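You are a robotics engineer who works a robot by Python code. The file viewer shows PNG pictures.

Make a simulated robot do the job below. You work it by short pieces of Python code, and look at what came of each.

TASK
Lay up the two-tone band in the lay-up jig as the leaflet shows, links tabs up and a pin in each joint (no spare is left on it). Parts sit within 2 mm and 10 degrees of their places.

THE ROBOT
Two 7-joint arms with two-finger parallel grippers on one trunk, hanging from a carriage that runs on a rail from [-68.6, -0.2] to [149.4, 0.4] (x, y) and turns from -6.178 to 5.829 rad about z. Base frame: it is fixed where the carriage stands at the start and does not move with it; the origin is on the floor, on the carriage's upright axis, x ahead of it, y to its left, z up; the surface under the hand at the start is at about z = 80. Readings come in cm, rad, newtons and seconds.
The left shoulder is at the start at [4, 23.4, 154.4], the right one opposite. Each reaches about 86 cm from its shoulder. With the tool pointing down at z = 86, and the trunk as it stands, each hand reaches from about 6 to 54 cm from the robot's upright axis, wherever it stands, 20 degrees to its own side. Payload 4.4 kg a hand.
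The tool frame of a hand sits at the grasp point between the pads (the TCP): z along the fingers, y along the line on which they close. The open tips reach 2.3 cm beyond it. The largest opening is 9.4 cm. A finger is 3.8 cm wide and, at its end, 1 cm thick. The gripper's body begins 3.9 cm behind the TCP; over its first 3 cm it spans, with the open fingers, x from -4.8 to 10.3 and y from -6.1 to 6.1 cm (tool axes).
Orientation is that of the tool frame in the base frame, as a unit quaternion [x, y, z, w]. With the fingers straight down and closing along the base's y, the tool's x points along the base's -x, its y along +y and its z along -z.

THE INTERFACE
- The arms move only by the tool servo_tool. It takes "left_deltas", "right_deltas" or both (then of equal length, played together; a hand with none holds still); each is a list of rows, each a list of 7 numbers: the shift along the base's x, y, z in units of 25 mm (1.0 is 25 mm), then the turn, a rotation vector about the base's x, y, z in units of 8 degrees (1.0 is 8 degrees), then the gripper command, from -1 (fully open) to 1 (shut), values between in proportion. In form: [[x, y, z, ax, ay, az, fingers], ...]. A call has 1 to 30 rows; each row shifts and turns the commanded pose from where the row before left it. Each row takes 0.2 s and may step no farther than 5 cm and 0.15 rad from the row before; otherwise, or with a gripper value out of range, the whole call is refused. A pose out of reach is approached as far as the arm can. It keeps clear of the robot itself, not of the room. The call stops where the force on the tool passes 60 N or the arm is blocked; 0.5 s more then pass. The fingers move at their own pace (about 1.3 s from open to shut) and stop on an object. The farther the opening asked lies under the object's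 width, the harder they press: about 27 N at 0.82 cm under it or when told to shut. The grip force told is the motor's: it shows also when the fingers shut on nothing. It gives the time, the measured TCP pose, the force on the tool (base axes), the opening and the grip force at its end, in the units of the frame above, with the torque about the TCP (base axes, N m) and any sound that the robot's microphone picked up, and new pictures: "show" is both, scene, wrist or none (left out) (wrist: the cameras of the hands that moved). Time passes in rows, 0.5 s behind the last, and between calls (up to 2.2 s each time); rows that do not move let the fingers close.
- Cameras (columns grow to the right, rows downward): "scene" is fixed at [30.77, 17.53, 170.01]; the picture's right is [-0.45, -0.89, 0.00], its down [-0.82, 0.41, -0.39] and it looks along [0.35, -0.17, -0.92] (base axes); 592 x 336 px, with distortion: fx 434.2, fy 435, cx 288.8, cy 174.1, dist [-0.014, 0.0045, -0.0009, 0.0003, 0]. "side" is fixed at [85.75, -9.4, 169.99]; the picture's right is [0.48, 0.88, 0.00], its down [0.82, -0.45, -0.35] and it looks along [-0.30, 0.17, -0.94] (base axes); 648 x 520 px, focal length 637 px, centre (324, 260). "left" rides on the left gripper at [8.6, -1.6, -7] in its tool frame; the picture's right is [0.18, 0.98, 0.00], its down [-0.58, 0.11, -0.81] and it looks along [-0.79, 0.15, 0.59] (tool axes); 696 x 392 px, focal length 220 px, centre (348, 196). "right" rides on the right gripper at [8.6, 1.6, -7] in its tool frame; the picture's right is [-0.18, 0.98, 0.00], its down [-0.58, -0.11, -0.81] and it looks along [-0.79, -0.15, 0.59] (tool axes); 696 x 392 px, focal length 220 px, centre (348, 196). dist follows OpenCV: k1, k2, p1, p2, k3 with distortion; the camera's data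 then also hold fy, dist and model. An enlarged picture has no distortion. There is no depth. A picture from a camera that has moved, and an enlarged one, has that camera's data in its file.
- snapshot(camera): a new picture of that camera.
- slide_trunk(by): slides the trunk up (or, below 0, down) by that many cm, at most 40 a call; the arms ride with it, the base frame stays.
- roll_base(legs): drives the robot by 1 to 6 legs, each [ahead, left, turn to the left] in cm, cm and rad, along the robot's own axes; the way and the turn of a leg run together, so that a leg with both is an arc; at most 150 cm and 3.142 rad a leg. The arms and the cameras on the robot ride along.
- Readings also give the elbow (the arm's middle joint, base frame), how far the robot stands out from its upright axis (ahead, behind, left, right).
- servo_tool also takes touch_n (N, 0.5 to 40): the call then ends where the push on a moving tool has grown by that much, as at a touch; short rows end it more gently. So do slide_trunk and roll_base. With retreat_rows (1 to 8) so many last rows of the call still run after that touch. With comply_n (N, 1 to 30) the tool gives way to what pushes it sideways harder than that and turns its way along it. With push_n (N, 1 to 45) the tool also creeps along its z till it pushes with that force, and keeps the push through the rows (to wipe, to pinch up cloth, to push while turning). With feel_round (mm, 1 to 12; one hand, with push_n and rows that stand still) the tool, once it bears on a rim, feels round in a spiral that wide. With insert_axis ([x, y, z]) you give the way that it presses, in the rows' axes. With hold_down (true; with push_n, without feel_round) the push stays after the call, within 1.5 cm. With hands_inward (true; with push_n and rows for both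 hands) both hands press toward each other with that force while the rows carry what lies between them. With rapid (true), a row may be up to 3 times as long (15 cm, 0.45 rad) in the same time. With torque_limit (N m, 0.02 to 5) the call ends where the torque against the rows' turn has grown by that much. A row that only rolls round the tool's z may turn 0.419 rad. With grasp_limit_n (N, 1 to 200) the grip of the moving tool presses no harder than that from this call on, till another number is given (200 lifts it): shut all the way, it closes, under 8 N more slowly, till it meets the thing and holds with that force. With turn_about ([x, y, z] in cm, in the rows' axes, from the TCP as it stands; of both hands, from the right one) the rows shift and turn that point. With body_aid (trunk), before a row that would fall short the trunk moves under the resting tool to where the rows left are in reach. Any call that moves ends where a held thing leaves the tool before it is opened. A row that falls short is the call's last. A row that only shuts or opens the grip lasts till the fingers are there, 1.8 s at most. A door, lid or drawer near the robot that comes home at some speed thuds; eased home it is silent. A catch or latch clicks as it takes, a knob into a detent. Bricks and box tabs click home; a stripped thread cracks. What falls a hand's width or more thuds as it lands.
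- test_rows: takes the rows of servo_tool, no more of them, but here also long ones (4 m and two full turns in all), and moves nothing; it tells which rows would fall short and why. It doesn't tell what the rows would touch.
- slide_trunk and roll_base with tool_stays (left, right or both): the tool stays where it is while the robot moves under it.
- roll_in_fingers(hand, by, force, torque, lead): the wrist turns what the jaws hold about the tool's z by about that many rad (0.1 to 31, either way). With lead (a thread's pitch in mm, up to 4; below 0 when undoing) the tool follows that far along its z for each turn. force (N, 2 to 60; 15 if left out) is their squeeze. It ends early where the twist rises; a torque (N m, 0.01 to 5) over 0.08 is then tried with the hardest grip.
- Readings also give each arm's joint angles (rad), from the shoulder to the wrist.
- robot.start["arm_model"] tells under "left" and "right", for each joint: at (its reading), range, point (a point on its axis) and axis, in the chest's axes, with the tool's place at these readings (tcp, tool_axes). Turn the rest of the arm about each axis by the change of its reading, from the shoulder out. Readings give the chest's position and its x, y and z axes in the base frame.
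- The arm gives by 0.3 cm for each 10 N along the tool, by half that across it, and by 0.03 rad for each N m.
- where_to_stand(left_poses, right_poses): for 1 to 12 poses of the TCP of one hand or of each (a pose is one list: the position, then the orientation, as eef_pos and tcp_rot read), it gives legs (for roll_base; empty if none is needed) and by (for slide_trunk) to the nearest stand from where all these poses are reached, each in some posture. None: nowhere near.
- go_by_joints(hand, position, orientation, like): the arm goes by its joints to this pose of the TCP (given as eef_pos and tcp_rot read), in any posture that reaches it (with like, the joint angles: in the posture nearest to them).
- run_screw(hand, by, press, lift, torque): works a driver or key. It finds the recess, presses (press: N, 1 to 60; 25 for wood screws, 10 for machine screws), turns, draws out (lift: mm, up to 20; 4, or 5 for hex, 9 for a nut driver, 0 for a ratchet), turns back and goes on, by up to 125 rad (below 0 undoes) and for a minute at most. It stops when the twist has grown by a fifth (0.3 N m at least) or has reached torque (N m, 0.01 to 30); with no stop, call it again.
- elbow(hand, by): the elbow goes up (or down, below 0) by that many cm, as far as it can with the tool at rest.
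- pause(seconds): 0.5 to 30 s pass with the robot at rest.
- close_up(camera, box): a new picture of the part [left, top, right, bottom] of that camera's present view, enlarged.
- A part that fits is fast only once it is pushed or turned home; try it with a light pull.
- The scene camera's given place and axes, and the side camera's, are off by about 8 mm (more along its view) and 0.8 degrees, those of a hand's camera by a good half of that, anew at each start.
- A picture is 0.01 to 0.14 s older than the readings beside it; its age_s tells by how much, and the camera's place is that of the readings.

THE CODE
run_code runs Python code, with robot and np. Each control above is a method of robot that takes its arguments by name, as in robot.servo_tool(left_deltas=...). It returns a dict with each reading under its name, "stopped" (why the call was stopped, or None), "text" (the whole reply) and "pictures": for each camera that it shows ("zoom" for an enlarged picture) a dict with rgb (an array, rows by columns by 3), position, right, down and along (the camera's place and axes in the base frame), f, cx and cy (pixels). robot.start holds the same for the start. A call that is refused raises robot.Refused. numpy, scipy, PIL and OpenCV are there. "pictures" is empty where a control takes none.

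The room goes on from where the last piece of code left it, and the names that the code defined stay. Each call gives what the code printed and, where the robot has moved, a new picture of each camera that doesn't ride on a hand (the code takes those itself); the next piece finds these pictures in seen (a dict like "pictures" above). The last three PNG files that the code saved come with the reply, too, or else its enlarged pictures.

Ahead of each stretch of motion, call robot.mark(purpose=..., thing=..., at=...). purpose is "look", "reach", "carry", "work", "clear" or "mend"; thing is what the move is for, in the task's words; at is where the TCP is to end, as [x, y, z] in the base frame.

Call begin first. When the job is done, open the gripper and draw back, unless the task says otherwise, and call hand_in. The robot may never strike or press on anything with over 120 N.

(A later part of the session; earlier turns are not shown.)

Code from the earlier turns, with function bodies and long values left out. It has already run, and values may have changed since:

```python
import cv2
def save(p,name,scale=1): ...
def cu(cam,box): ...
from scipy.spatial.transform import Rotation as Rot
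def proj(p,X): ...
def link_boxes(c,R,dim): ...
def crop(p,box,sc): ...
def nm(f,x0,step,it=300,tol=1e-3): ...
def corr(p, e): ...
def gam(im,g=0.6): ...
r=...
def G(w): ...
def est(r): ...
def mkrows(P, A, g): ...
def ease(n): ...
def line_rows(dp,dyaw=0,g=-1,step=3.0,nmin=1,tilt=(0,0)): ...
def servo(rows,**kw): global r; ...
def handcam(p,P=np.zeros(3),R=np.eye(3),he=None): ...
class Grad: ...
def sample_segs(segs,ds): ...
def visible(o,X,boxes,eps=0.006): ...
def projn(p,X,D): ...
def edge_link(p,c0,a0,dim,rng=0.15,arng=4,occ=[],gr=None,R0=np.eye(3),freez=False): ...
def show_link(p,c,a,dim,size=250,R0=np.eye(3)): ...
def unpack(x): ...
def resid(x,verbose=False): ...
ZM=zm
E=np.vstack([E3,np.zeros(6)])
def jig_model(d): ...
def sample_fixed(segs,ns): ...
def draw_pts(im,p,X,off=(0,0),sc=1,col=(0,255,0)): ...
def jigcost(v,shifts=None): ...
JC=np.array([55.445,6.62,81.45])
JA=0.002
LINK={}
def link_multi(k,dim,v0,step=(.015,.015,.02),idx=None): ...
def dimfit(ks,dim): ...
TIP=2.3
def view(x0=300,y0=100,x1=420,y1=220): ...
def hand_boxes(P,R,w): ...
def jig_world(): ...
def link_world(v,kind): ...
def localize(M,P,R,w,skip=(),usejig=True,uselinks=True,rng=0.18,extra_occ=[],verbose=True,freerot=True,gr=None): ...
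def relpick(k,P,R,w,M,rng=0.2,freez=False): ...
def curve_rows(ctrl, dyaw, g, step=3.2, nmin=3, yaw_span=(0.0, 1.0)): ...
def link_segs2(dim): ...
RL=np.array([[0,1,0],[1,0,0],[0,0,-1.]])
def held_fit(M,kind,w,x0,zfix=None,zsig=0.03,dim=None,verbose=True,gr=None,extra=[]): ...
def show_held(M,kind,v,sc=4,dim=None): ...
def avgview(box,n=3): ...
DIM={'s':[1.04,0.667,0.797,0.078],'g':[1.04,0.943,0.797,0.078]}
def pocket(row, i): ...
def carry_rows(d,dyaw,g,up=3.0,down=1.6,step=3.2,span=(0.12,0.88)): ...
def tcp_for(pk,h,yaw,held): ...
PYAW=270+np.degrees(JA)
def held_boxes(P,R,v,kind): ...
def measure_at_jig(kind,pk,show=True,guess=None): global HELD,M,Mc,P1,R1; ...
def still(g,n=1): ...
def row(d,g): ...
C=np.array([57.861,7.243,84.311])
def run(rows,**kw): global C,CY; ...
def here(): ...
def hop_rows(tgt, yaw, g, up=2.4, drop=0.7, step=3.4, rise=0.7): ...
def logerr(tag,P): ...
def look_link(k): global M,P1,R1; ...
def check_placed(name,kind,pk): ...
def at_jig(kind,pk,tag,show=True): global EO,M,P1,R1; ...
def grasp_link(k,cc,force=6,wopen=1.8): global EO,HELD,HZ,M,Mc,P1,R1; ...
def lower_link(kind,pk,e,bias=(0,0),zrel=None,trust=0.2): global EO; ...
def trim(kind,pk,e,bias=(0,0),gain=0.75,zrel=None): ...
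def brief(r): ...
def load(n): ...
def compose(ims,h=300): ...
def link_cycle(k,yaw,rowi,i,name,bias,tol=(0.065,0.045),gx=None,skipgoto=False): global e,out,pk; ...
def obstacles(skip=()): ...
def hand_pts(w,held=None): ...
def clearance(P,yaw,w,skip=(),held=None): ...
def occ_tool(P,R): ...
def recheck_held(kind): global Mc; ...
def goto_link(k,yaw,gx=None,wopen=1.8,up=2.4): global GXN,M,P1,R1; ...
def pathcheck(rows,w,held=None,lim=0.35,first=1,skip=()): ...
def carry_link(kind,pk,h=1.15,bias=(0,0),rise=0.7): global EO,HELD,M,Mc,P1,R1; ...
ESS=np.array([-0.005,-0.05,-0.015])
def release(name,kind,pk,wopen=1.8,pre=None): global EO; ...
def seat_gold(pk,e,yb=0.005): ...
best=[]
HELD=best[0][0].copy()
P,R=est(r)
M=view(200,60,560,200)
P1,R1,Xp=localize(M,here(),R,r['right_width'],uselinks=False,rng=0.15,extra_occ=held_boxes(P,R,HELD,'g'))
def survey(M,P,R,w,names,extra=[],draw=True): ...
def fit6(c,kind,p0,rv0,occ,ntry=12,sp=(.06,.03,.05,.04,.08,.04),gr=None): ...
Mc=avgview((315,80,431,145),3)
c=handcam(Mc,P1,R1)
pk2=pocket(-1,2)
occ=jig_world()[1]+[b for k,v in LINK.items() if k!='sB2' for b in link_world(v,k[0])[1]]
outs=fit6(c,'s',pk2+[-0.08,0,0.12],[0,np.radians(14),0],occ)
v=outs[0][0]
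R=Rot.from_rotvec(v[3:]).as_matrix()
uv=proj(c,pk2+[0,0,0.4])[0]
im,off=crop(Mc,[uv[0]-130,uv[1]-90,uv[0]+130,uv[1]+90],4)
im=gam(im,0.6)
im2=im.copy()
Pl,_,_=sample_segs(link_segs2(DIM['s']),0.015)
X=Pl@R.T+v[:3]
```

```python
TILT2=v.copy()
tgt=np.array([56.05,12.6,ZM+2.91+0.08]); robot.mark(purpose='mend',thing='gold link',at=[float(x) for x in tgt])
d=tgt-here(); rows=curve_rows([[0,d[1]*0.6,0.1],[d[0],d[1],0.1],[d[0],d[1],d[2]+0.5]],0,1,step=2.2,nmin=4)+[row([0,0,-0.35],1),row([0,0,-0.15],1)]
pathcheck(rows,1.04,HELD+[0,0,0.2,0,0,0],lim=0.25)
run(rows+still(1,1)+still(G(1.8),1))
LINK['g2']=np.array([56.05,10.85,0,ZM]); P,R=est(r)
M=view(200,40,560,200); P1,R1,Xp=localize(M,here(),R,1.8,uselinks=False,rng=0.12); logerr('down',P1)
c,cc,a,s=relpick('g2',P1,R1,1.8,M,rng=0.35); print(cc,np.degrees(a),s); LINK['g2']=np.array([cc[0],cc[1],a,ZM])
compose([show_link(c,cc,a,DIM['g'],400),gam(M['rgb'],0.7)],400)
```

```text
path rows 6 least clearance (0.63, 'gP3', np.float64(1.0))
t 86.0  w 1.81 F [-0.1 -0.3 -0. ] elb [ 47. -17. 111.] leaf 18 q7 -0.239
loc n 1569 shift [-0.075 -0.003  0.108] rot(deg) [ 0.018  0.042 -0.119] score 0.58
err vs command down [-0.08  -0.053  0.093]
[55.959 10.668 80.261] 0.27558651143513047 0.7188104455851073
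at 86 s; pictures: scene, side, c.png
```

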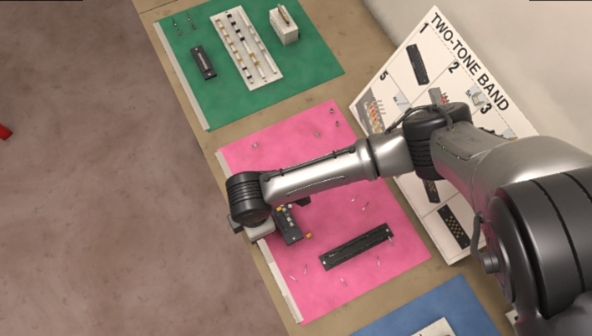

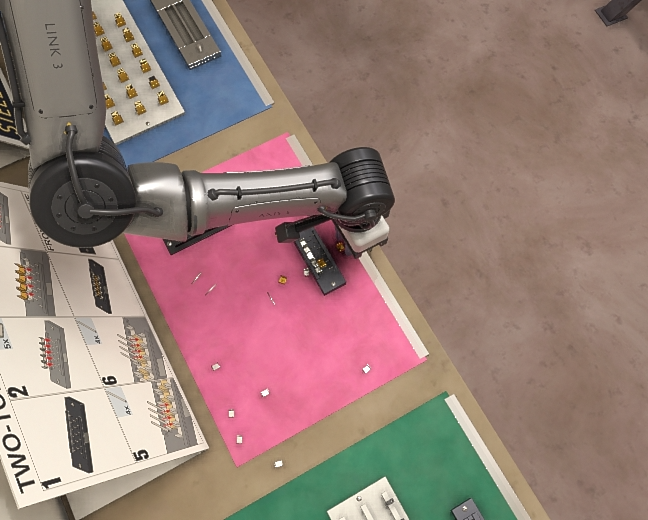

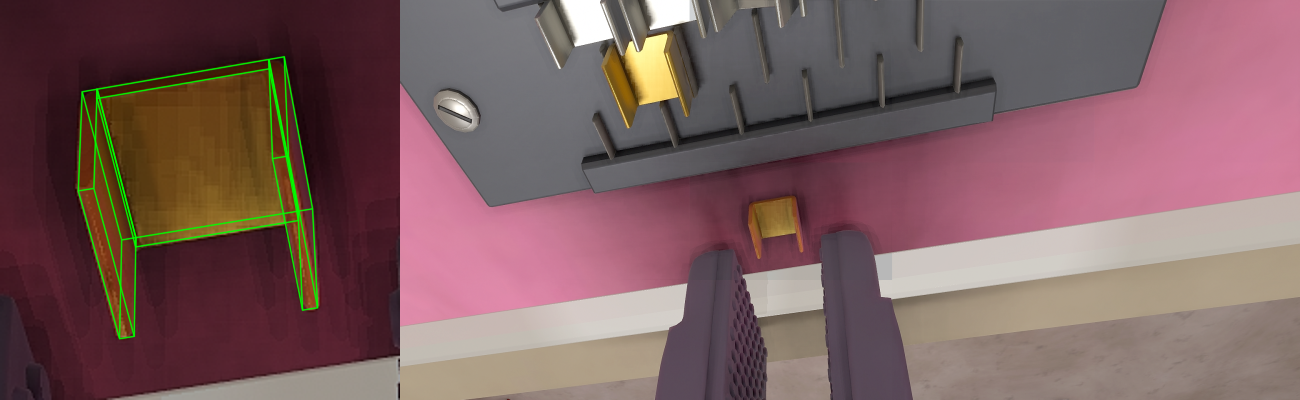

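```python
EO=0.5*(P1-C)+0.5*ESS
tgt=np.array([pk2[0]-0.455,pk2[1]+1.45,JC[2]+1.35+TIP]); robot.mark(purpose='mend',thing='steel link',at=[float(tgt[0]),float(tgt[1]),84.6])
rows=hop_rows(tgt,PYAW,G(0.9),up=2.6,drop=0.4,rise=0.8)
for q in rows[:2]: q[6]=G(1.8)
pathcheck(rows,1.8); run(rows+still(G(0.9),2))
def look_tilted():
    global P1,R1,M
    P,R=est(r); w=r['right_width']; M=view(200,60,560,200); P1,R1,Xp=localize(M,here(),R,w,uselinks=False,rng=0.12); logerr('fix',P1)
    print('tcp rel pocket',P1-pk2,'tip height',P1[2]-TIP-JC[2])
    Mc=avgview((300,95,416,160),2); save(gam(Mc['rgb'],0.6),'a.png',1.6)
look_tilted()
```

```text
path rows 7 least clearance (0.55, 'gP3', np.float64(7.0))
t 87.9  w 0.97 F [-0.4 -0.2  0.4] elb [ 47. -22. 114.] leaf 14 q7 -0.215
loc n 1929 shift [ 0.031 -0.029  0.007] rot(deg) [-0.038  0.037 -0.011] score 0.61
err vs command fix [-0.012 -0.08   0.046]
tcp rel pocket [-0.424  1.421  3.657] tip height 1.3565931316488928
at 88 s; pictures: scene, side, a.png
```

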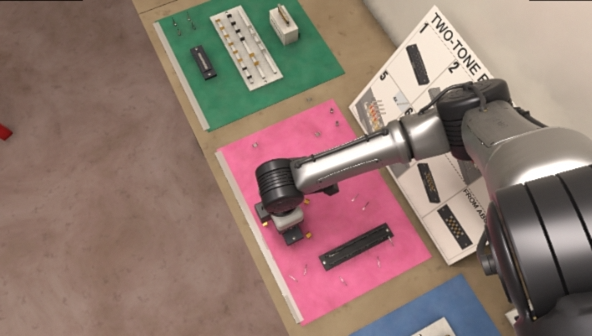

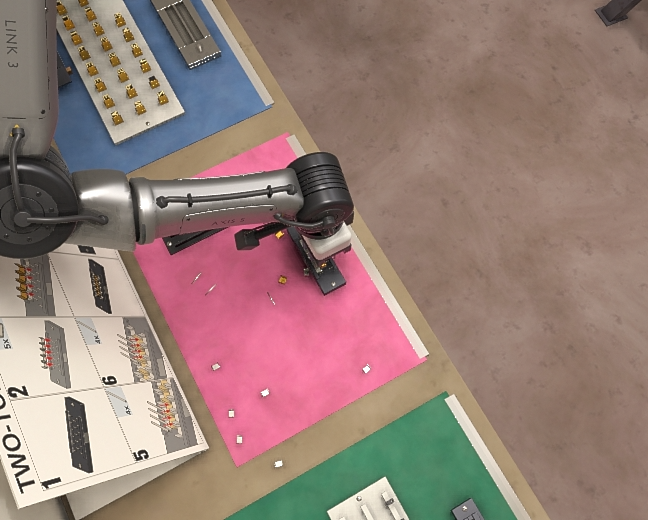

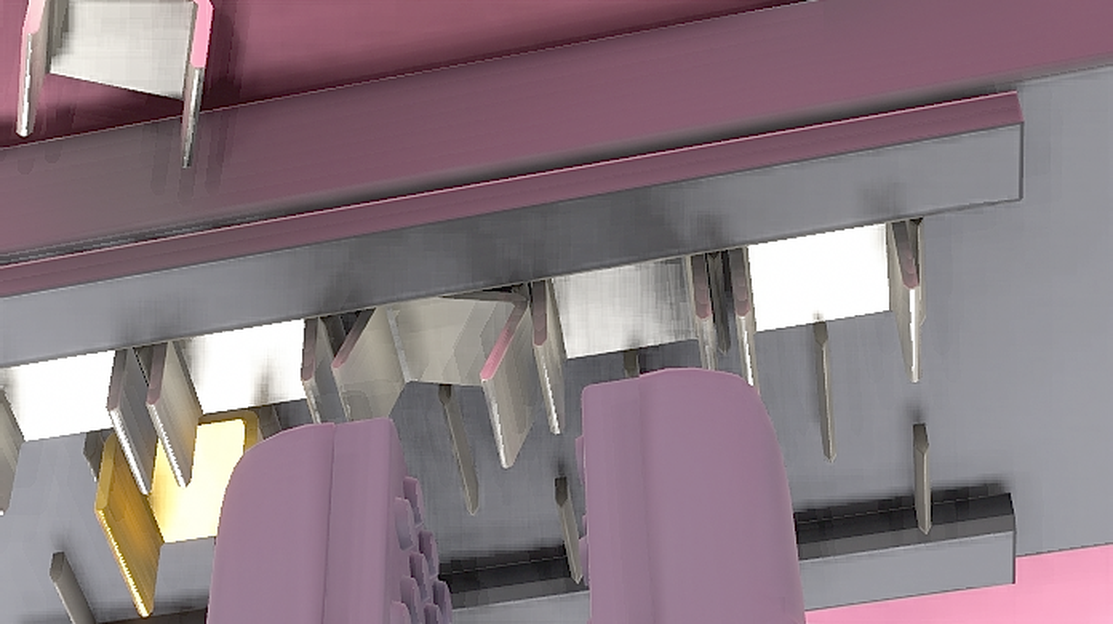

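```python
EO=P1-C
d=np.array([pk2[0]-0.44,pk2[1]+1.45,JC[2]+0.87+TIP])-P1; g=G(0.9)
run([row([d[0],d[1],d[2]*0.5],g),row([0,0,d[2]*0.35],g),row([0,0,d[2]*0.15],g)]+still(g,2))
look_tilted(); im0=load('a.png')
if abs(P1[0]-pk2[0]+0.44)<0.08 and 0.82<P1[2]-TIP-JC[2]<0.94 and abs(r['right_mean force'][2])<1.2:
    run(still(1,1),grasp_limit_n=4); look_tilted(); compose([im0,load('a.png')],450)
```

```text
t 89.0  w 0.97 F [-0.2 -0.1  0.7] elb [ 46. -22. 113.] leaf 14 q7 -0.218
loc n 1827 shift [-0.003  0.035 -0.059] rot(deg) [-0.003 -0.019 -0.009] score 0.63
err vs command fix [-0.015 -0.045 -0.013]
tcp rel pocket [-0.443  1.485  3.111] tip height 0.8110274433485074
at 89 s; pictures: scene, side, a.png
```

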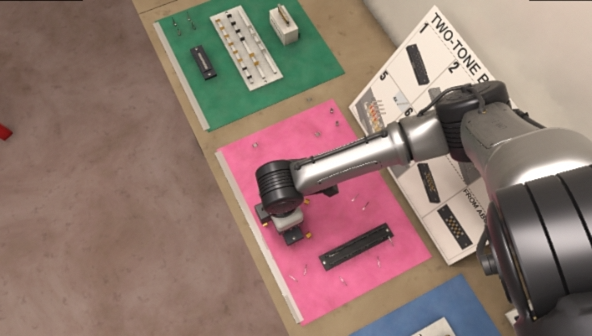

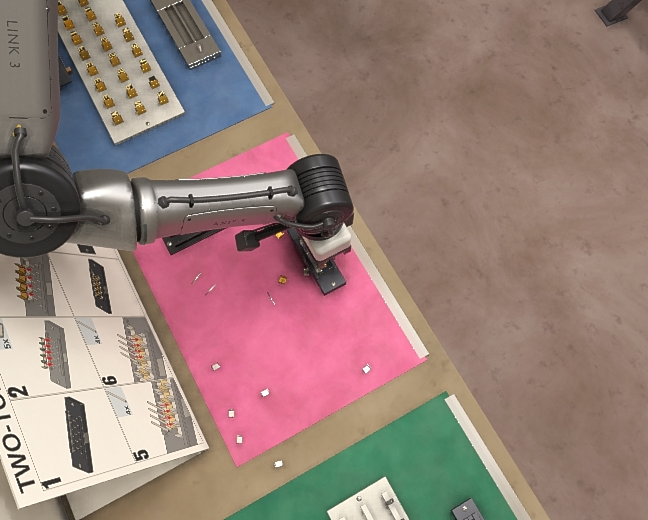

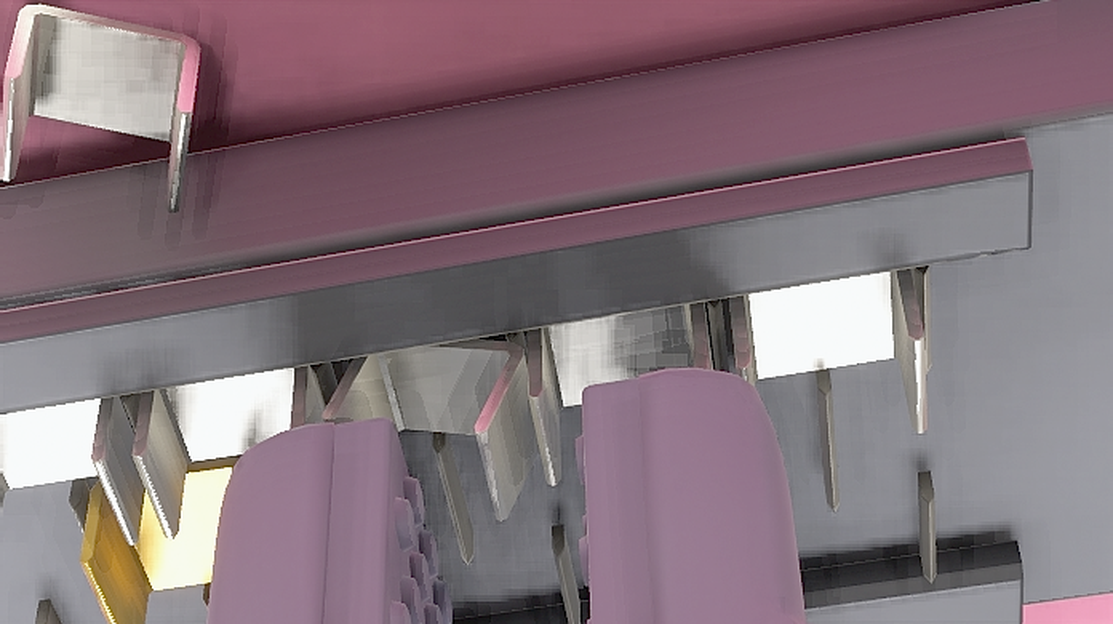

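```python
EO=P1-C
run([row([0,0,0.08],g)]+still(g,1)+still(1,1),grasp_limit_n=4); look_tilted()
```

```text
t 90.3  w 0.0 F [-0.4 -0.3  0.1] elb [ 46. -22. 113.] leaf 14 q7 -0.218
loc n 1985 shift [ 0.001 -0.01   0.054] rot(deg) [-0.017  0.03  -0.025] score 0.63
err vs command fix [-0.014 -0.055  0.04 ]
tcp rel pocket [-0.442  1.475  3.245] tip height 0.9447570813581194
at 90 s; pictures: scene, side, a.png
```

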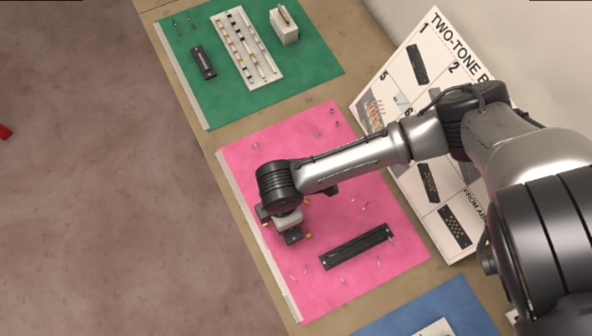

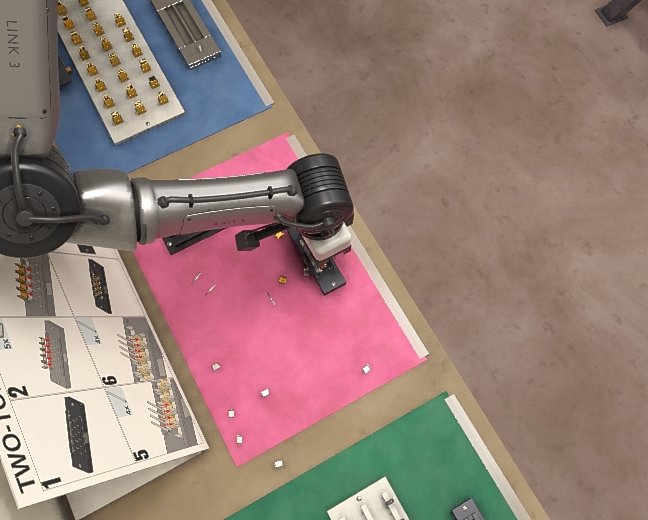

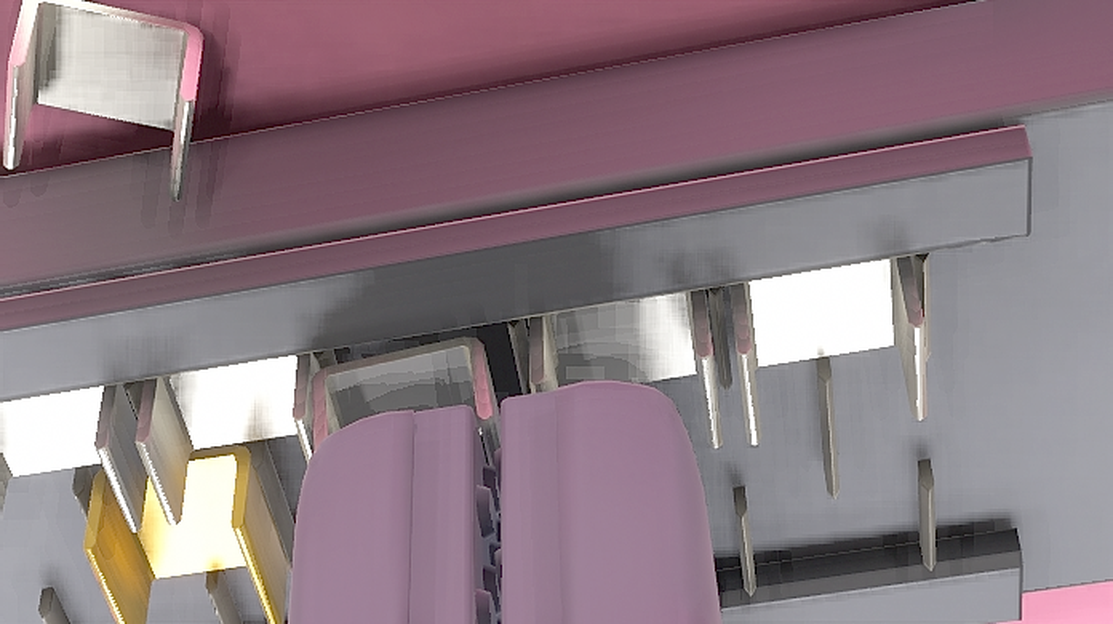

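```python
Mc=avgview((300,95,416,160),3); c=handcam(Mc,P1,R1)
occ=jig_world()[1]+[b for k,v in LINK.items() if k!='sB2' for b in link_world(v,k[0])[1]]+hand_boxes(P1,R1,0.1)
outs=fit6(c,'s',pk2+[0.08,0,0.25],[0,np.radians(-4),0],occ)
for v,s in outs[:3]: print(v[:3]-pk2,np.degrees(v[3:]),s)
v=outs[0][0]; R=Rot.from_rotvec(v[3:]).as_matrix()
for sx in(-1,1):
    for sy in(-1,1): print(sx,sy,'bottom',v[:3]+R@[sx*.52,sy*.333,0]-pk2,'top',v[:3]+R@[sx*.48,sy*.333,0.797]-pk2)
uv=proj(c,pk2+[0,0,0.4])[0]; im,off=crop(Mc,[uv[0]-130,uv[1]-70,uv[0]+130,uv[1]+70],4); im=gam(im,0.6); im2=im.copy()
X=Pl@R.T+v[:3]
for u in (proj(c,X[visible(c['position'],X,occ+link_boxes(v[:3],R,DIM['s']))])-off)*4: cv2.circle(im2,(int(u[0]),int(u[1])),1,(0,255,0),-1)
compose([im,im2],400)
```

```text
[ 0.113 -0.041  0.365] [-0.016 -5.419 -0.18 ] -0.8469824019410581
[ 0.116 -0.034  0.353] [-0.288 -5.504 -0.219] -0.8469466732598636
[ 0.118 -0.027  0.347] [ 0.156 -5.578 -0.256] -0.846766107407598
-1 -1 bottom [-0.406 -0.373  0.316] top [-0.441 -0.373  1.113]
-1 1 bottom [-0.403  0.293  0.315] top [-0.439  0.293  1.113]
1 -1 bottom [ 0.63  -0.376  0.414] top [ 0.515 -0.376  1.203]
1 1 bottom [0.632 0.29  0.414] top [0.517 0.29  1.203]
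at 90 s; pictures: c.png
```

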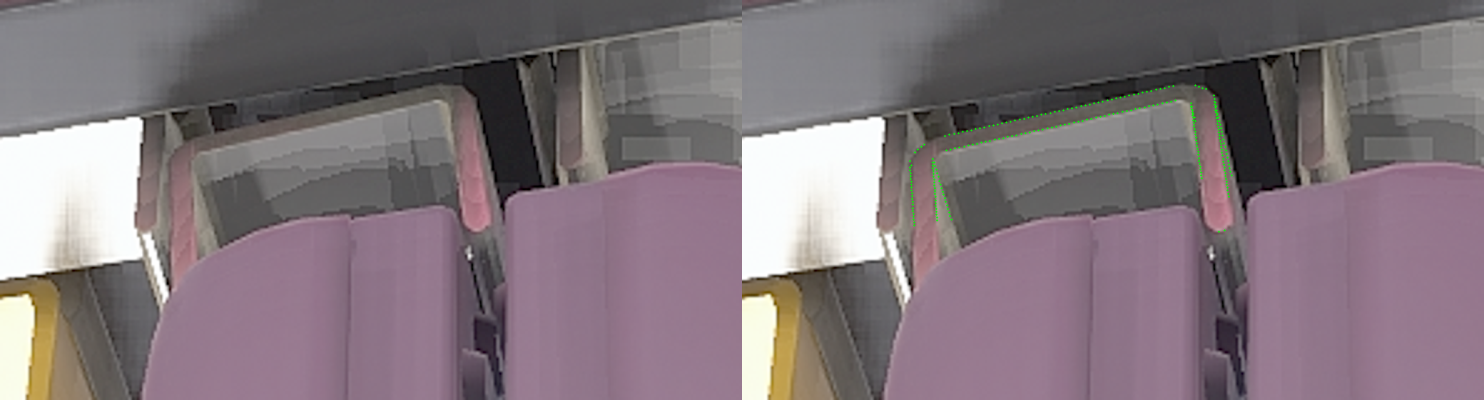

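```python
EO=P1-C; LP=v[:3]-P1
run([row([-0.115,0.01,0],1),row([0,0,-0.055],1)]+still(1,2)); look_tilted(); print('link rel',P1+LP-pk2)
ee=P1+LP-pk2
if abs(ee[0]+0.01)<0.06 and P1[2]-TIP-JC[2]>0.82:
    run(still(G(0.9),1)); look_tilted()
    im=survey(M,P1,R1,r['right_width'],['sB1','sB2','sB3','gP3'])
```

```text
t 91.2  w 0.0 F [ 0.1  0.1 -0.3] elb [ 47. -22. 114.] leaf 14 q7 -0.216
loc n 1986 shift [-0.021 -0.028 -0.029] rot(deg) [-0.033  0.035 -0.008] score 0.64
err vs command fix [-0.035 -0.083  0.012]
tcp rel pocket [-0.578  1.457  3.161] tip height 0.8611304803615383
link rel [-0.023 -0.06   0.281]
t 92.1  w 0.89 F [-1.4  0.2  0.8] elb [ 47. -22. 113.] leaf 14 q7 -0.215
loc n 1839 shift [-0.237  0.007 -0.062] rot(deg) [ 0.04   0.005 -0.042] score 0.62
err vs command fix [-0.251 -0.048 -0.021]
tcp rel pocket [-0.795  1.492  3.128] tip height 0.8281931092239603
sB1 [-0.    0.33] yaw -1.3 score 0.71
sB2 [ 0.99 -0.27] yaw -5.5 score 0.49
sB3 [-0.01  0.16] yaw -1.2 score 0.83
gP3 [-0.14  0.19] yaw -0.2 score 0.82
at 92 s; pictures: scene, side, a.png
```

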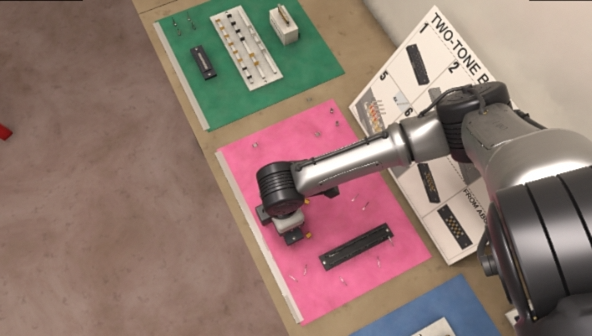

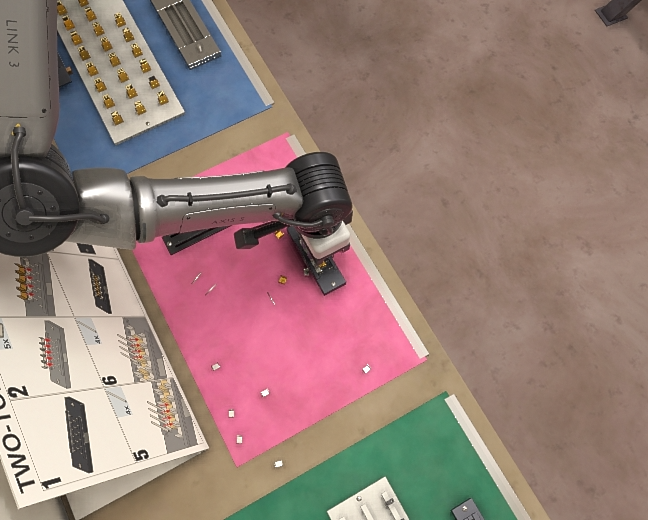

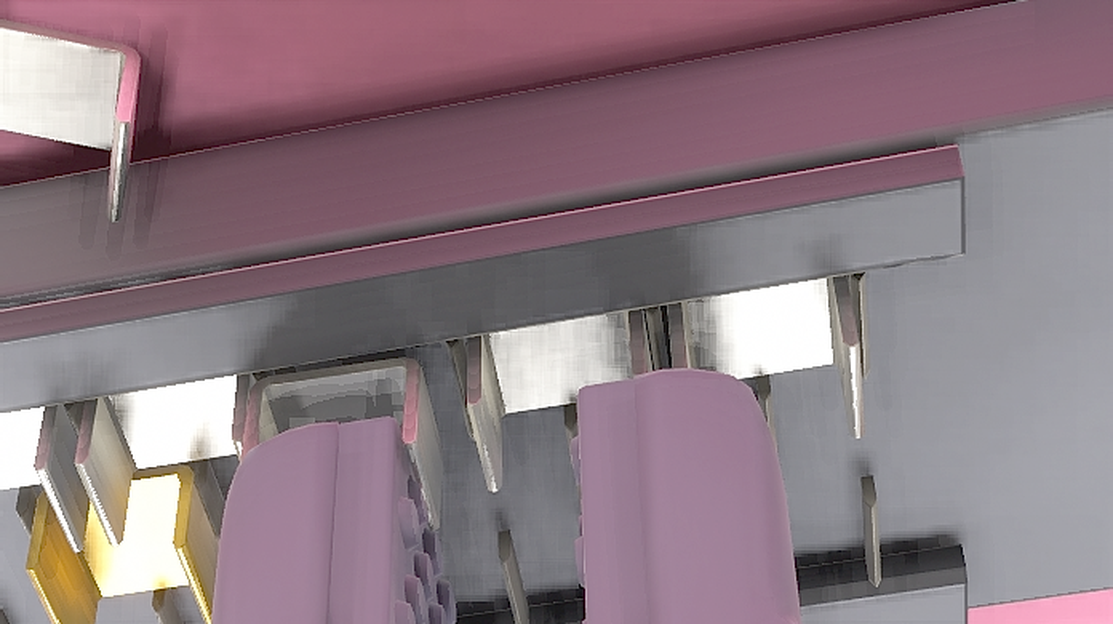

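```python
LINK['sB2']=np.array([pk2[0],pk2[1],JA,pk2[2]])
def fit_sB2(p0,rv0=(0,0,0)):
    global Mc
    Mc=avgview((290,95,406,160),3); c=handcam(Mc,P1,R1)
    occ=jig_world()[1]+[b for k,v in LINK.items() if k!='sB2' for b in link_world(v,k[0])[1]]+hand_boxes(P1,R1,r['right_width']+0.1)
    outs=fit6(c,'s',pk2+p0,rv0,occ,ntry=10)
    for v,s in outs[:2]: print(v[:3]-pk2,np.degrees(v[3:]),round(s,3))
    v=outs[0][0]; R=Rot.from_rotvec(v[3:]).as_matrix(); print('in tool',(v[:3]-P1)@R1)
    uv=proj(c,pk2+[0,0,0.4])[0]; im,off=crop(Mc,[uv[0]-130,uv[1]-70,uv[0]+130,uv[1]+90],4); im=gam(im,0.6); im2=im.copy(); X=Pl@R.T+v[:3]
    for u in (proj(c,X[visible(c['position'],X,occ+link_boxes(v[:3],R,DIM['s']))])-off)*4: cv2.circle(im2,(int(u[0]),int(u[1])),1,(0,255,0),-1)
    compose([im,im2],420); return v
v=fit_sB2([0.14,-0.02,0.28])
```

```text
[ 0.1   -0.076  0.364] [-0.512  1.323 -0.254] -0.793
[ 0.101 -0.074  0.362] [-0.327  1.318 -0.262] -0.793
in tool [ 1.57  -0.904  2.76 ]
at 92 s; pictures: c.png
```

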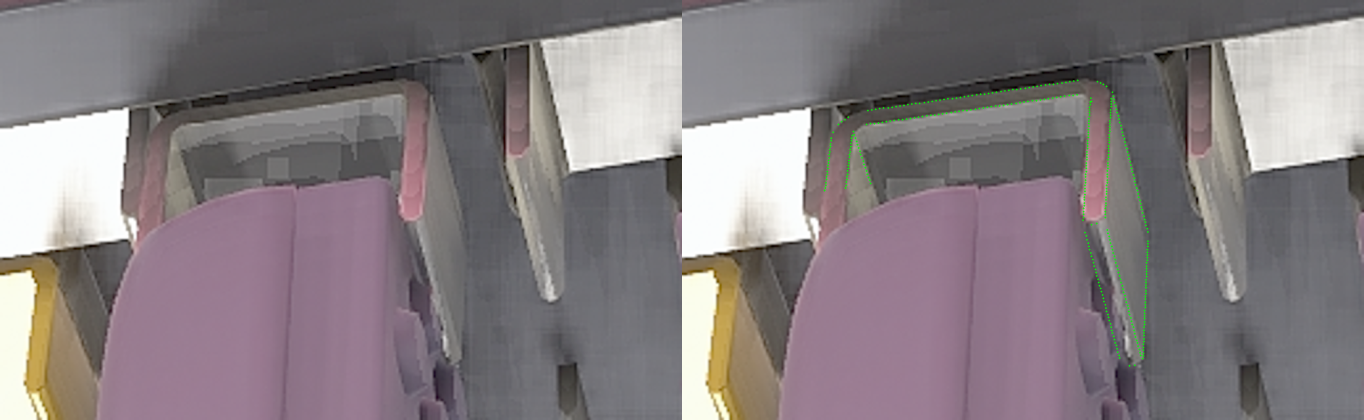

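```python
g=G(0.9); EO=ESS.copy()
run([row([-0.17,0,0.03],g),row([-0.16,0,0.02],g)]+still(g,3)); look_tilted(); v=fit_sB2([0.0,-0.02,0.2])
```

```text
t 93.1  w 1.0 F [ 0.   0.2 -0.4] elb [ 46. -22. 114.] leaf 14 q7 -0.209
loc n 1813 shift [-0.039 -0.043  0.01 ] rot(deg) [ 0.029 -0.008 -0.022] score 0.62
err vs command fix [-0.044 -0.093 -0.005]
tcp rel pocket [-0.917  1.448  3.194] tip height 0.8940680020849641
[ 0.049 -0.076  0.377] [-0.373  1.134 -0.002] -0.813
[ 0.05  -0.075  0.375] [-0.36   1.128  0.023] -0.813
in tool [ 1.529 -0.962  2.816]
at 93 s; pictures: scene, side, c.png
```

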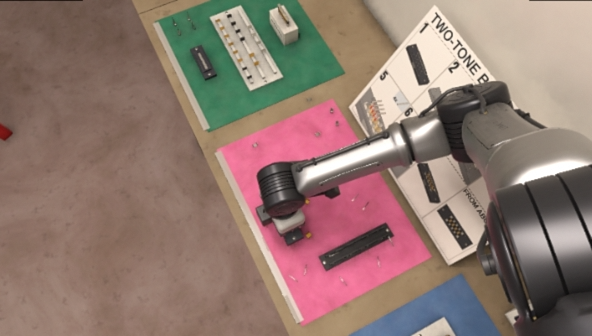

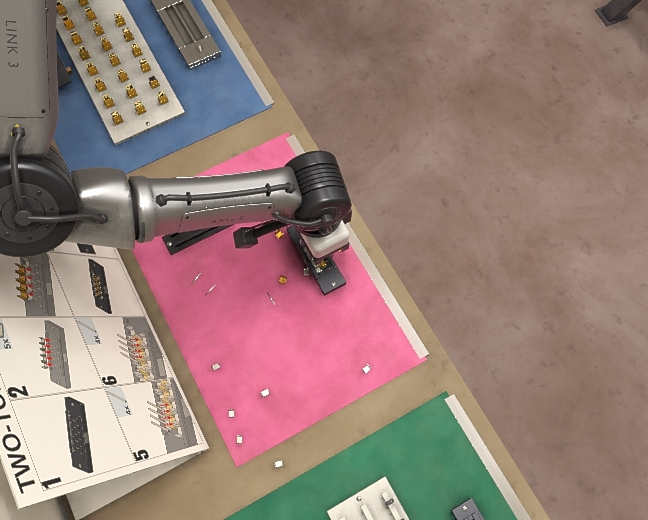

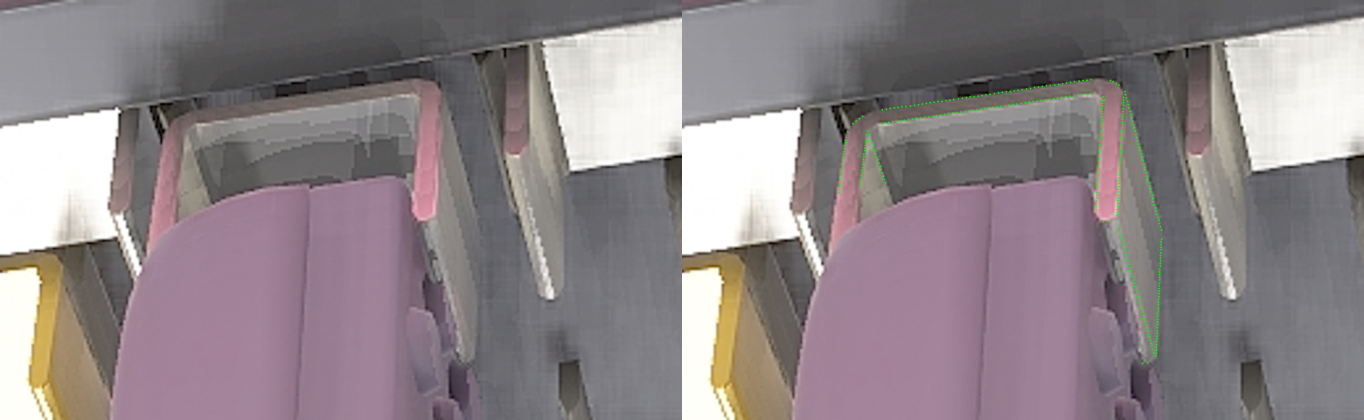

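```python
del LINK['sB2']; EO=ESS.copy(); g=G(0.9)
tgt=JC+np.array([-4.16,2.3,1.0+TIP]); robot.mark(purpose='mend',thing='steel link',at=[float(x) for x in tgt-[0,0,0.35]])
d=tgt-here()
rows=[row([0,0.03,0.4],g),row([0,0.15,0.45],g)]+curve_rows([[0,1.2,0.3],[d[0],d[1]-0.18,0.3],[d[0],d[1]-0.18,d[2]-0.85+0.3]],0,1,step=1.6,nmin=4)+[row([0,0,-0.2],1),row([0,0,-0.1],1)]+still(1,2)
run(rows,grasp_limit_n=4)
def look_wedge(v0):
    global P1,R1,M,Mc
    P,R=est(r); w=r['right_width']; M=view(160,40,520,200); P1,R1,Xp=localize(M,here(),R,w,uselinks=False,rng=0.27); logerr('fix',P1)
    Mc=avgview((300,105,416,170),3); c=handcam(Mc,P1,R1)
    occ=jig_world()[1]+[b for k,v in LINK.items() for b in link_world(v,k[0])[1]]+hand_boxes(P1,R1,w+0.1)
    outs=fit6(c,'s',P1+v0[:3],v0[3:],occ,ntry=10); v=outs[0][0]; R=Rot.from_rotvec(v[3:]).as_matrix()
    print('tcp rel jig',P1-JC,'tips',round(P1[2]-TIP-JC[2],3),'link rel tcp',v[:3]-P1,'rot',np.degrees(v[3:]).round(1),round(outs[0][1],2))
    print('+x corner',v[:3]+R@[.52,0,0]-JC,'+x top',v[:3]+R@[.48,0,.797]-JC,'-x top',v[:3]+R@[-.48,0,.797]-JC)
    uv=proj(c,v[:3]+[0,0,0.4])[0]; im,off=crop(Mc,[uv[0]-130,uv[1]-80,uv[0]+130,uv[1]+80],4); im=gam(im,0.6); im2=im.copy(); X=Pl@R.T+v[:3]
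    for u in (proj(c,X[visible(c['position'],X,occ+link_boxes(v[:3],R,DIM['s']))])-off)*4: cv2.circle(im2,(int(u[0]),int(u[1])),1,(0,255,0),-1)
    compose([im,im2],380); return np.r_[v[:3]-P1,v[3:]]
LW=look_wedge(np.array([0.53,-1.52,-2.85,0,-0.06,0]))
```

```text
t 95.4  w 0.09 F [0.2 0.2 0.2] elb [ 45. -21. 112.] leaf 14 q7 -0.14
loc n 2394 shift [-0.03  -0.014  0.086] rot(deg) [-0.001  0.013 -0.002] score 0.62
err vs command fix [-0.035 -0.064  0.071]
tcp rel jig [-4.19   2.286  3.386] tips 1.086 link rel tcp [ 0.523 -1.525 -2.82 ] rot [-0.4  0.6 -0.1] -0.76
+x corner [-3.147  0.759  0.561] +x top [-3.179  0.765  1.358] -x top [-4.139  0.767  1.368]
at 95 s; pictures: scene, side, c.png
```

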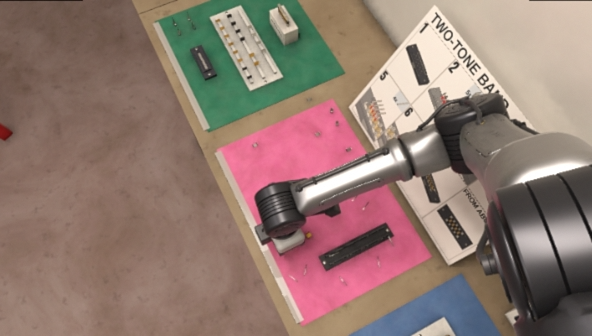

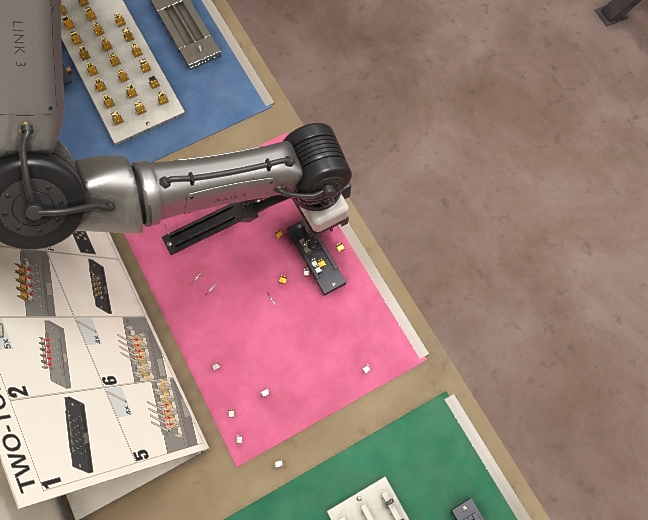

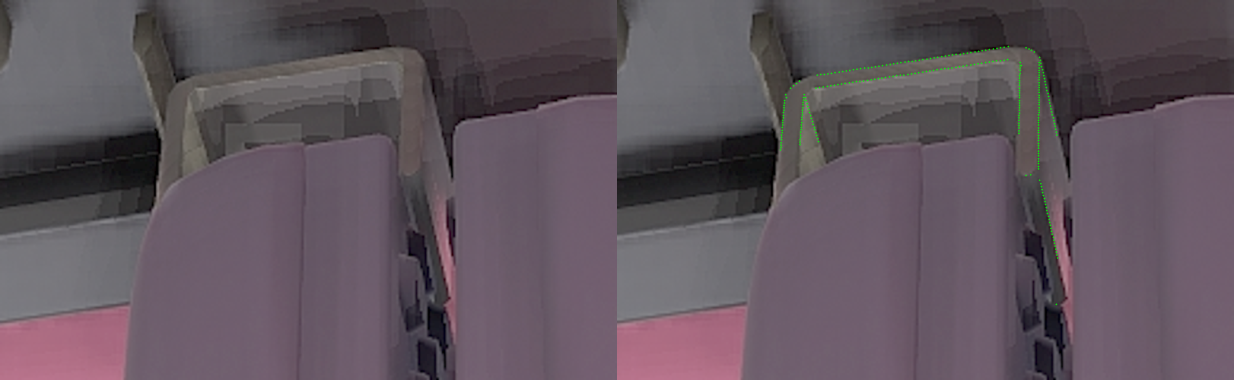

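```python
EO=0.5*(P1-C)+0.5*ESS
run([row([0,0.02,-0.25],1),row([0,0,-0.16],1),row([0.05,0,0],1),row([0.08,0,0],1),row([0.08,0,0],1),row([0.08,0,0.03],1),row([0.08,0,0.03],1)]+still(1,3))
LW=look_wedge(LW+[-0.03,0,0,0,0.08,0])
```

```text
t 97.5  w 0.07 F [-3.3  0.   0. ] elb [ 45. -21. 112.] leaf 14 q7 -0.159
loc n 2357 shift [-0.237 -0.034 -0.06 ] rot(deg) [0.011 0.019 0.028] score 0.62
err vs command fix [-0.257 -0.091 -0.032]
tcp rel jig [-4.042  2.279  2.933] tips 0.633 link rel tcp [ 0.475 -1.527 -2.808] rot [1.3 0.2 0.1] -0.77
+x corner [-3.047  0.753  0.123] +x top [-3.084  0.735  0.92 ] -x top [-4.044  0.733  0.923]
at 98 s; pictures: scene, side, c.png
```

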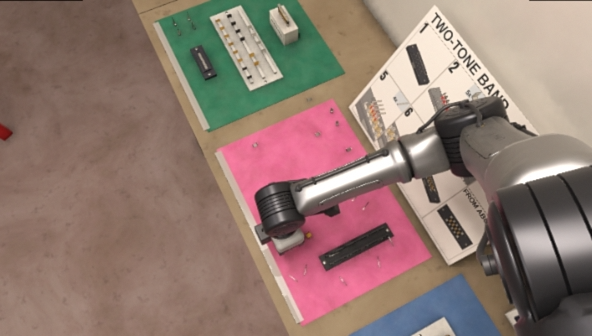

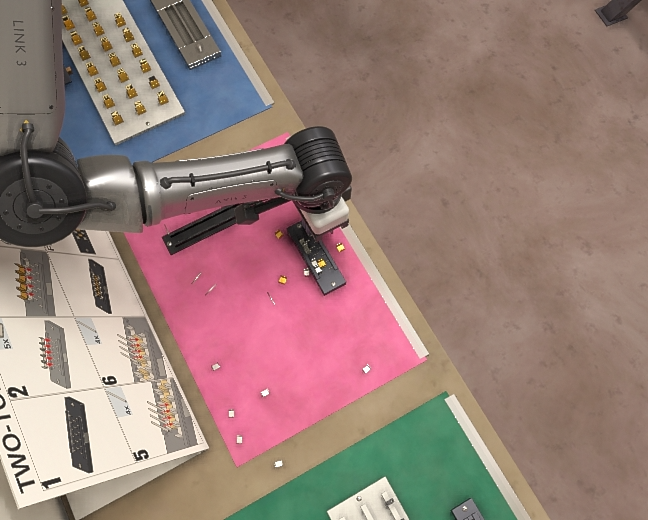

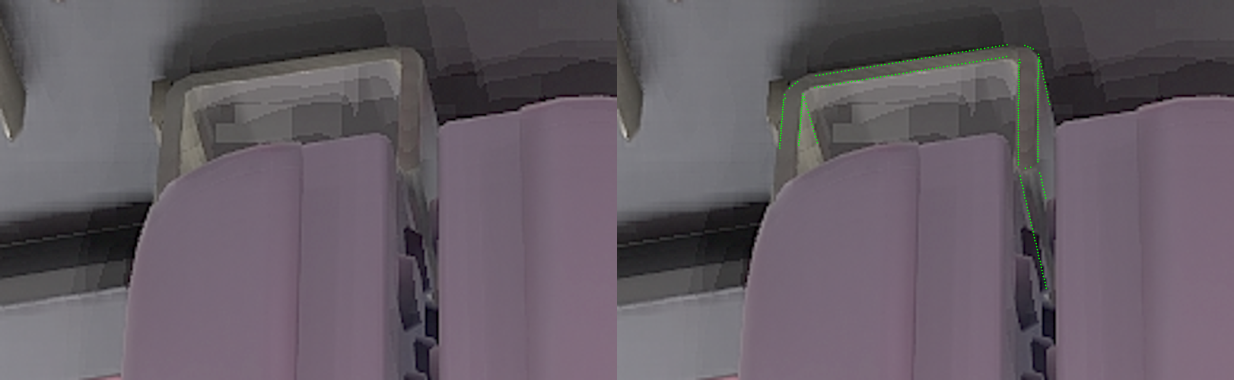

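```python
run(still(1,4),grasp_limit_n=200); print(r['right_grasp_force'])
LW=look_wedge(LW+[-0.03,0,0,0,0.05,0]); print('est rel jig',est(r)[0]-JC)
```

```text
t 98.4  w 0.07 F [-3.5  0.2  0.2] elb [ 45. -21. 112.] leaf 14 q7 -0.159
0.0
loc n 2357 shift [-0.237 -0.038 -0.043] rot(deg) [0.018 0.006 0.039] score 0.62
err vs command fix [-0.257 -0.096 -0.015]
tcp rel jig [-4.042  2.274  2.95 ] tips 0.65 link rel tcp [ 0.462 -1.56  -2.768] rot [1.2 0.5 0.4] -0.77
+x corner [-3.06   0.718  0.178] +x top [-3.092  0.701  0.975] -x top [-4.052  0.694  0.983]
est rel jig [-4.095  2.27   2.898]
at 98 s; pictures: scene, side, c.png
```

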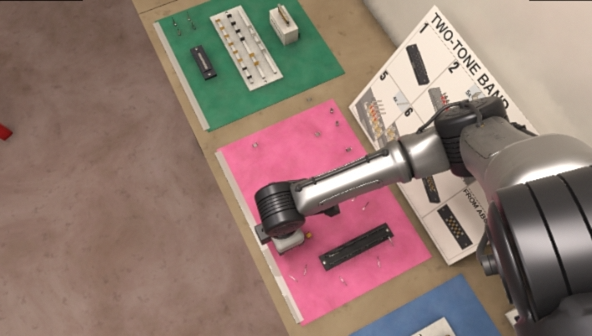

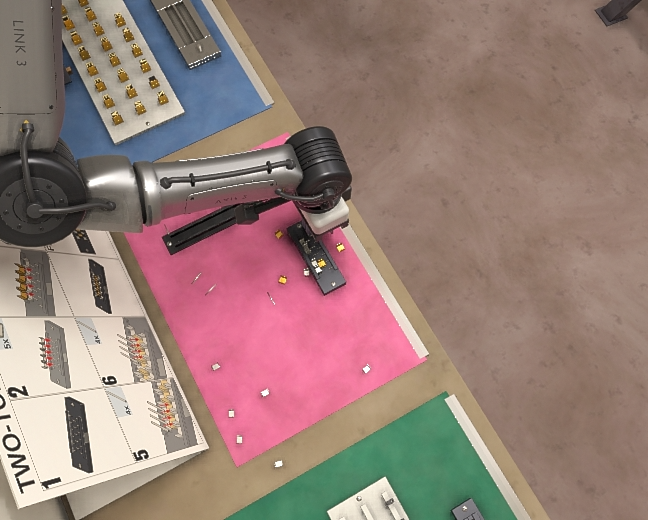

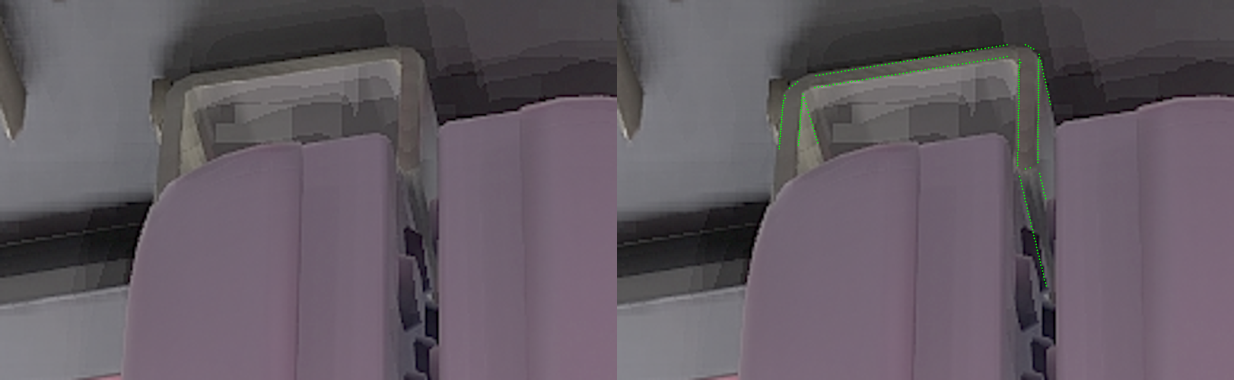

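```python
print('\n'.join(l for l in r['text'].split('\n') if not l.startswith('left')))
a=corr(cu('side',[272,218,380,304]),E[0]); (X,D,Wt),_=jig_world(); gr=Grad(a,0.8,0.02); sel=X[:,0]>58.6
def f(v): uv,n,_=projn(a,X[sel]+[v[0],v[1],0],D[sel]); return -gr.score(uv,n)@Wt[sel]/Wt[sel].sum()
print(nm(f,[0,0],[.02,.02],80))
```

```text
t: 98.4
right_eef_pos: [51.3, 8.94, 84.29]
right_tcp_rot: [-0.707, 0.707, 0.001, -0.002]
right_ft_force: [-3.7, 0.9, 0.2]
right_mean force: [-3.47, 0.23, 0.16]
right_ft_torque: [-0.04, 0.1, -0.04]
right_width: 0.07
right_grasp_force: 0.0
right_joint angles: [-0.468, 0.634, -0.021, 1.815, 0.572, -1.292, -0.159]
right_elbow: [45.08, -20.68, 112.02]
right joints allow a turn about the tool's z of: [3.142, -3.491]
trunk travel left (down, up): [-54.1, 22.9]
robot x, y, heading: [3.99, -0.21, 1.248]
stands out: [59.1, 13.7, 43.9, 52.9]
chest position: [3.98, -0.06, 140.47]
chest axes: [[0.3196, 0.9476, -0.0002], [-0.9476, 0.3196, 0.0005], [0.0006, 0.0, 1.0]]
(array([-0.021,  0.03 ]), np.float64(-0.8327679062960403))
at 98 s; pictures: 1210_zoom.png
```

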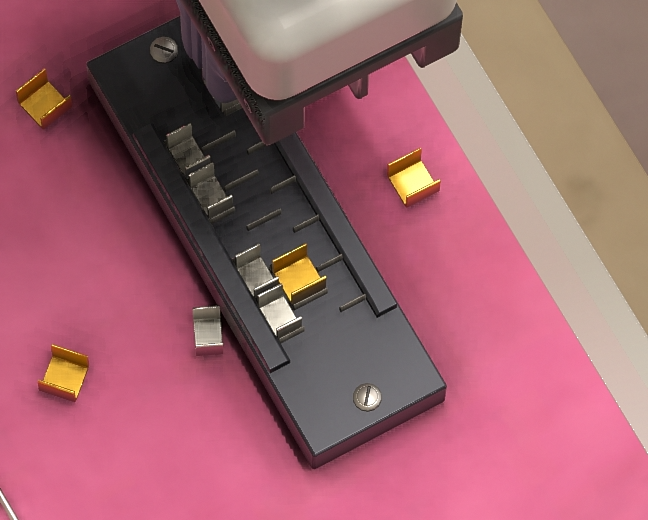

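```python
run([row([-0.15,0,0],G(0.4))]+still(G(0.4),1)+still(1,1),grasp_limit_n=200); print('grip',r['right_grasp_force'])
run([row([0.075,0,0],1),row([0.075,0,0],1)]+still(1,2)); print('grip',r['right_grasp_force'])
LW=look_wedge(LW+[-0.03,0.02,-0.03,0,0.05,0])
```

```text
t 99.5  w 0.01 F [-4.  -0.4  1.4] elb [ 45. -21. 112.] leaf 14 q7 -0.155
grip 26.7
t 100.4  w 0.01 F [-3.3 -0.   0.9] elb [ 45. -21. 112.] leaf 14 q7 -0.157
grip 26.3
loc n 2359 shift [-0.208  0.005 -0.066] rot(deg) [-0.009  0.02  -0.045] score 0.62
err vs command fix [-0.228 -0.053 -0.038]
tcp rel jig [-4.013  2.317  2.927] tips 0.627 link rel tcp [ 0.428 -1.578 -2.765] rot [-0.7  2.4  0.4] -0.8
+x corner [-3.065  0.743  0.141] +x top [-3.073  0.752  0.939] -x top [-4.032  0.745  0.978]
at 100 s; pictures: scene, side, c.png
```

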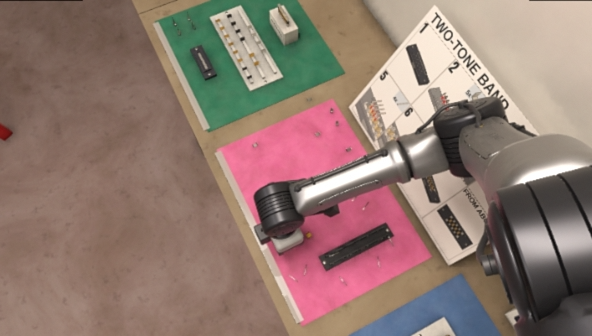

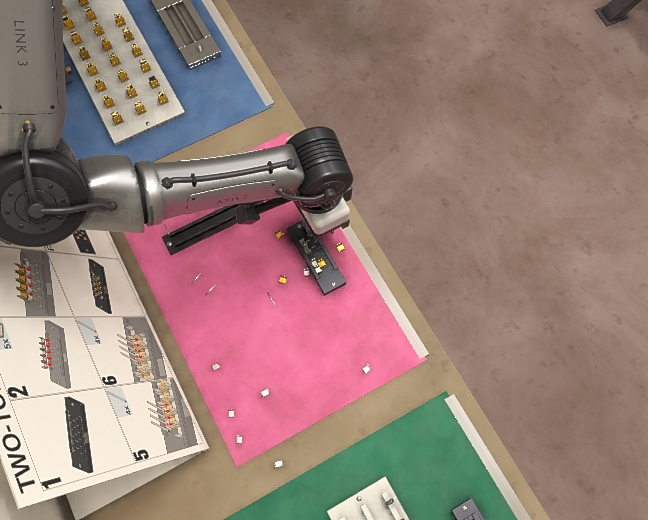

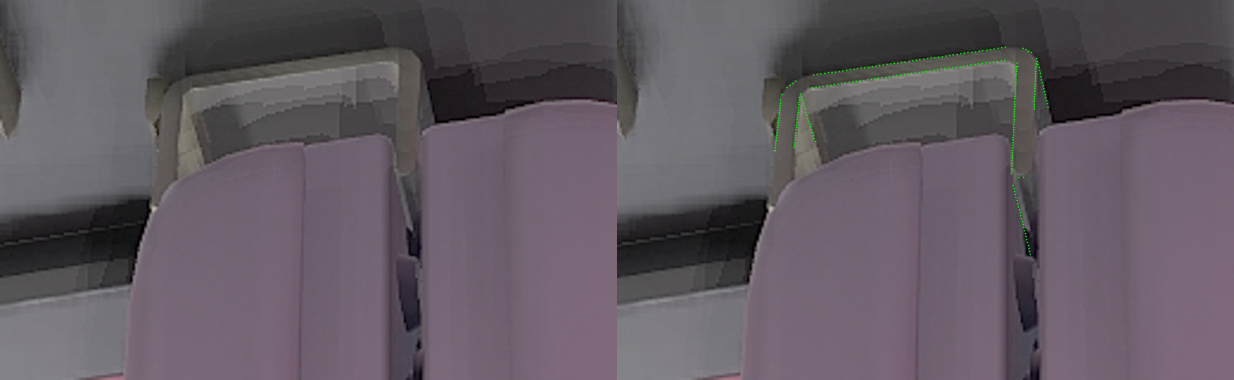

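```python
run([row([0.08,0,0.02],1),row([0.08,0,0.04],1),row([0.07,0,0.04],1),row([0.04,0,0.03],1)]+still(1,3)); print('grip',r['right_grasp_force'])
EO=EO+[-0.25,0,0]
LW=look_wedge(LW+[-0.05,0.02,0,0,0.08,0])
```

```text
t 101.9  w 0.01 F [-6.8 -0.1 -0.1] elb [ 45. -21. 112.] leaf 14 q7 -0.161
grip 26.4
loc n 2368 shift [-0.2    0.008 -0.155] rot(deg) [ 0.01   0.017 -0.015] score 0.62
err vs command fix [-0.47  -0.05  -0.127]
tcp rel jig [-3.985  2.32   2.968] tips 0.668 link rel tcp [ 0.415 -1.555 -2.793] rot [-0.3  2.7  0.1] -0.8
+x corner [-3.051  0.766  0.15 ] +x top [-3.053  0.77   0.948] -x top [-4.012  0.769  0.994]
at 102 s; pictures: scene, side, c.png
```

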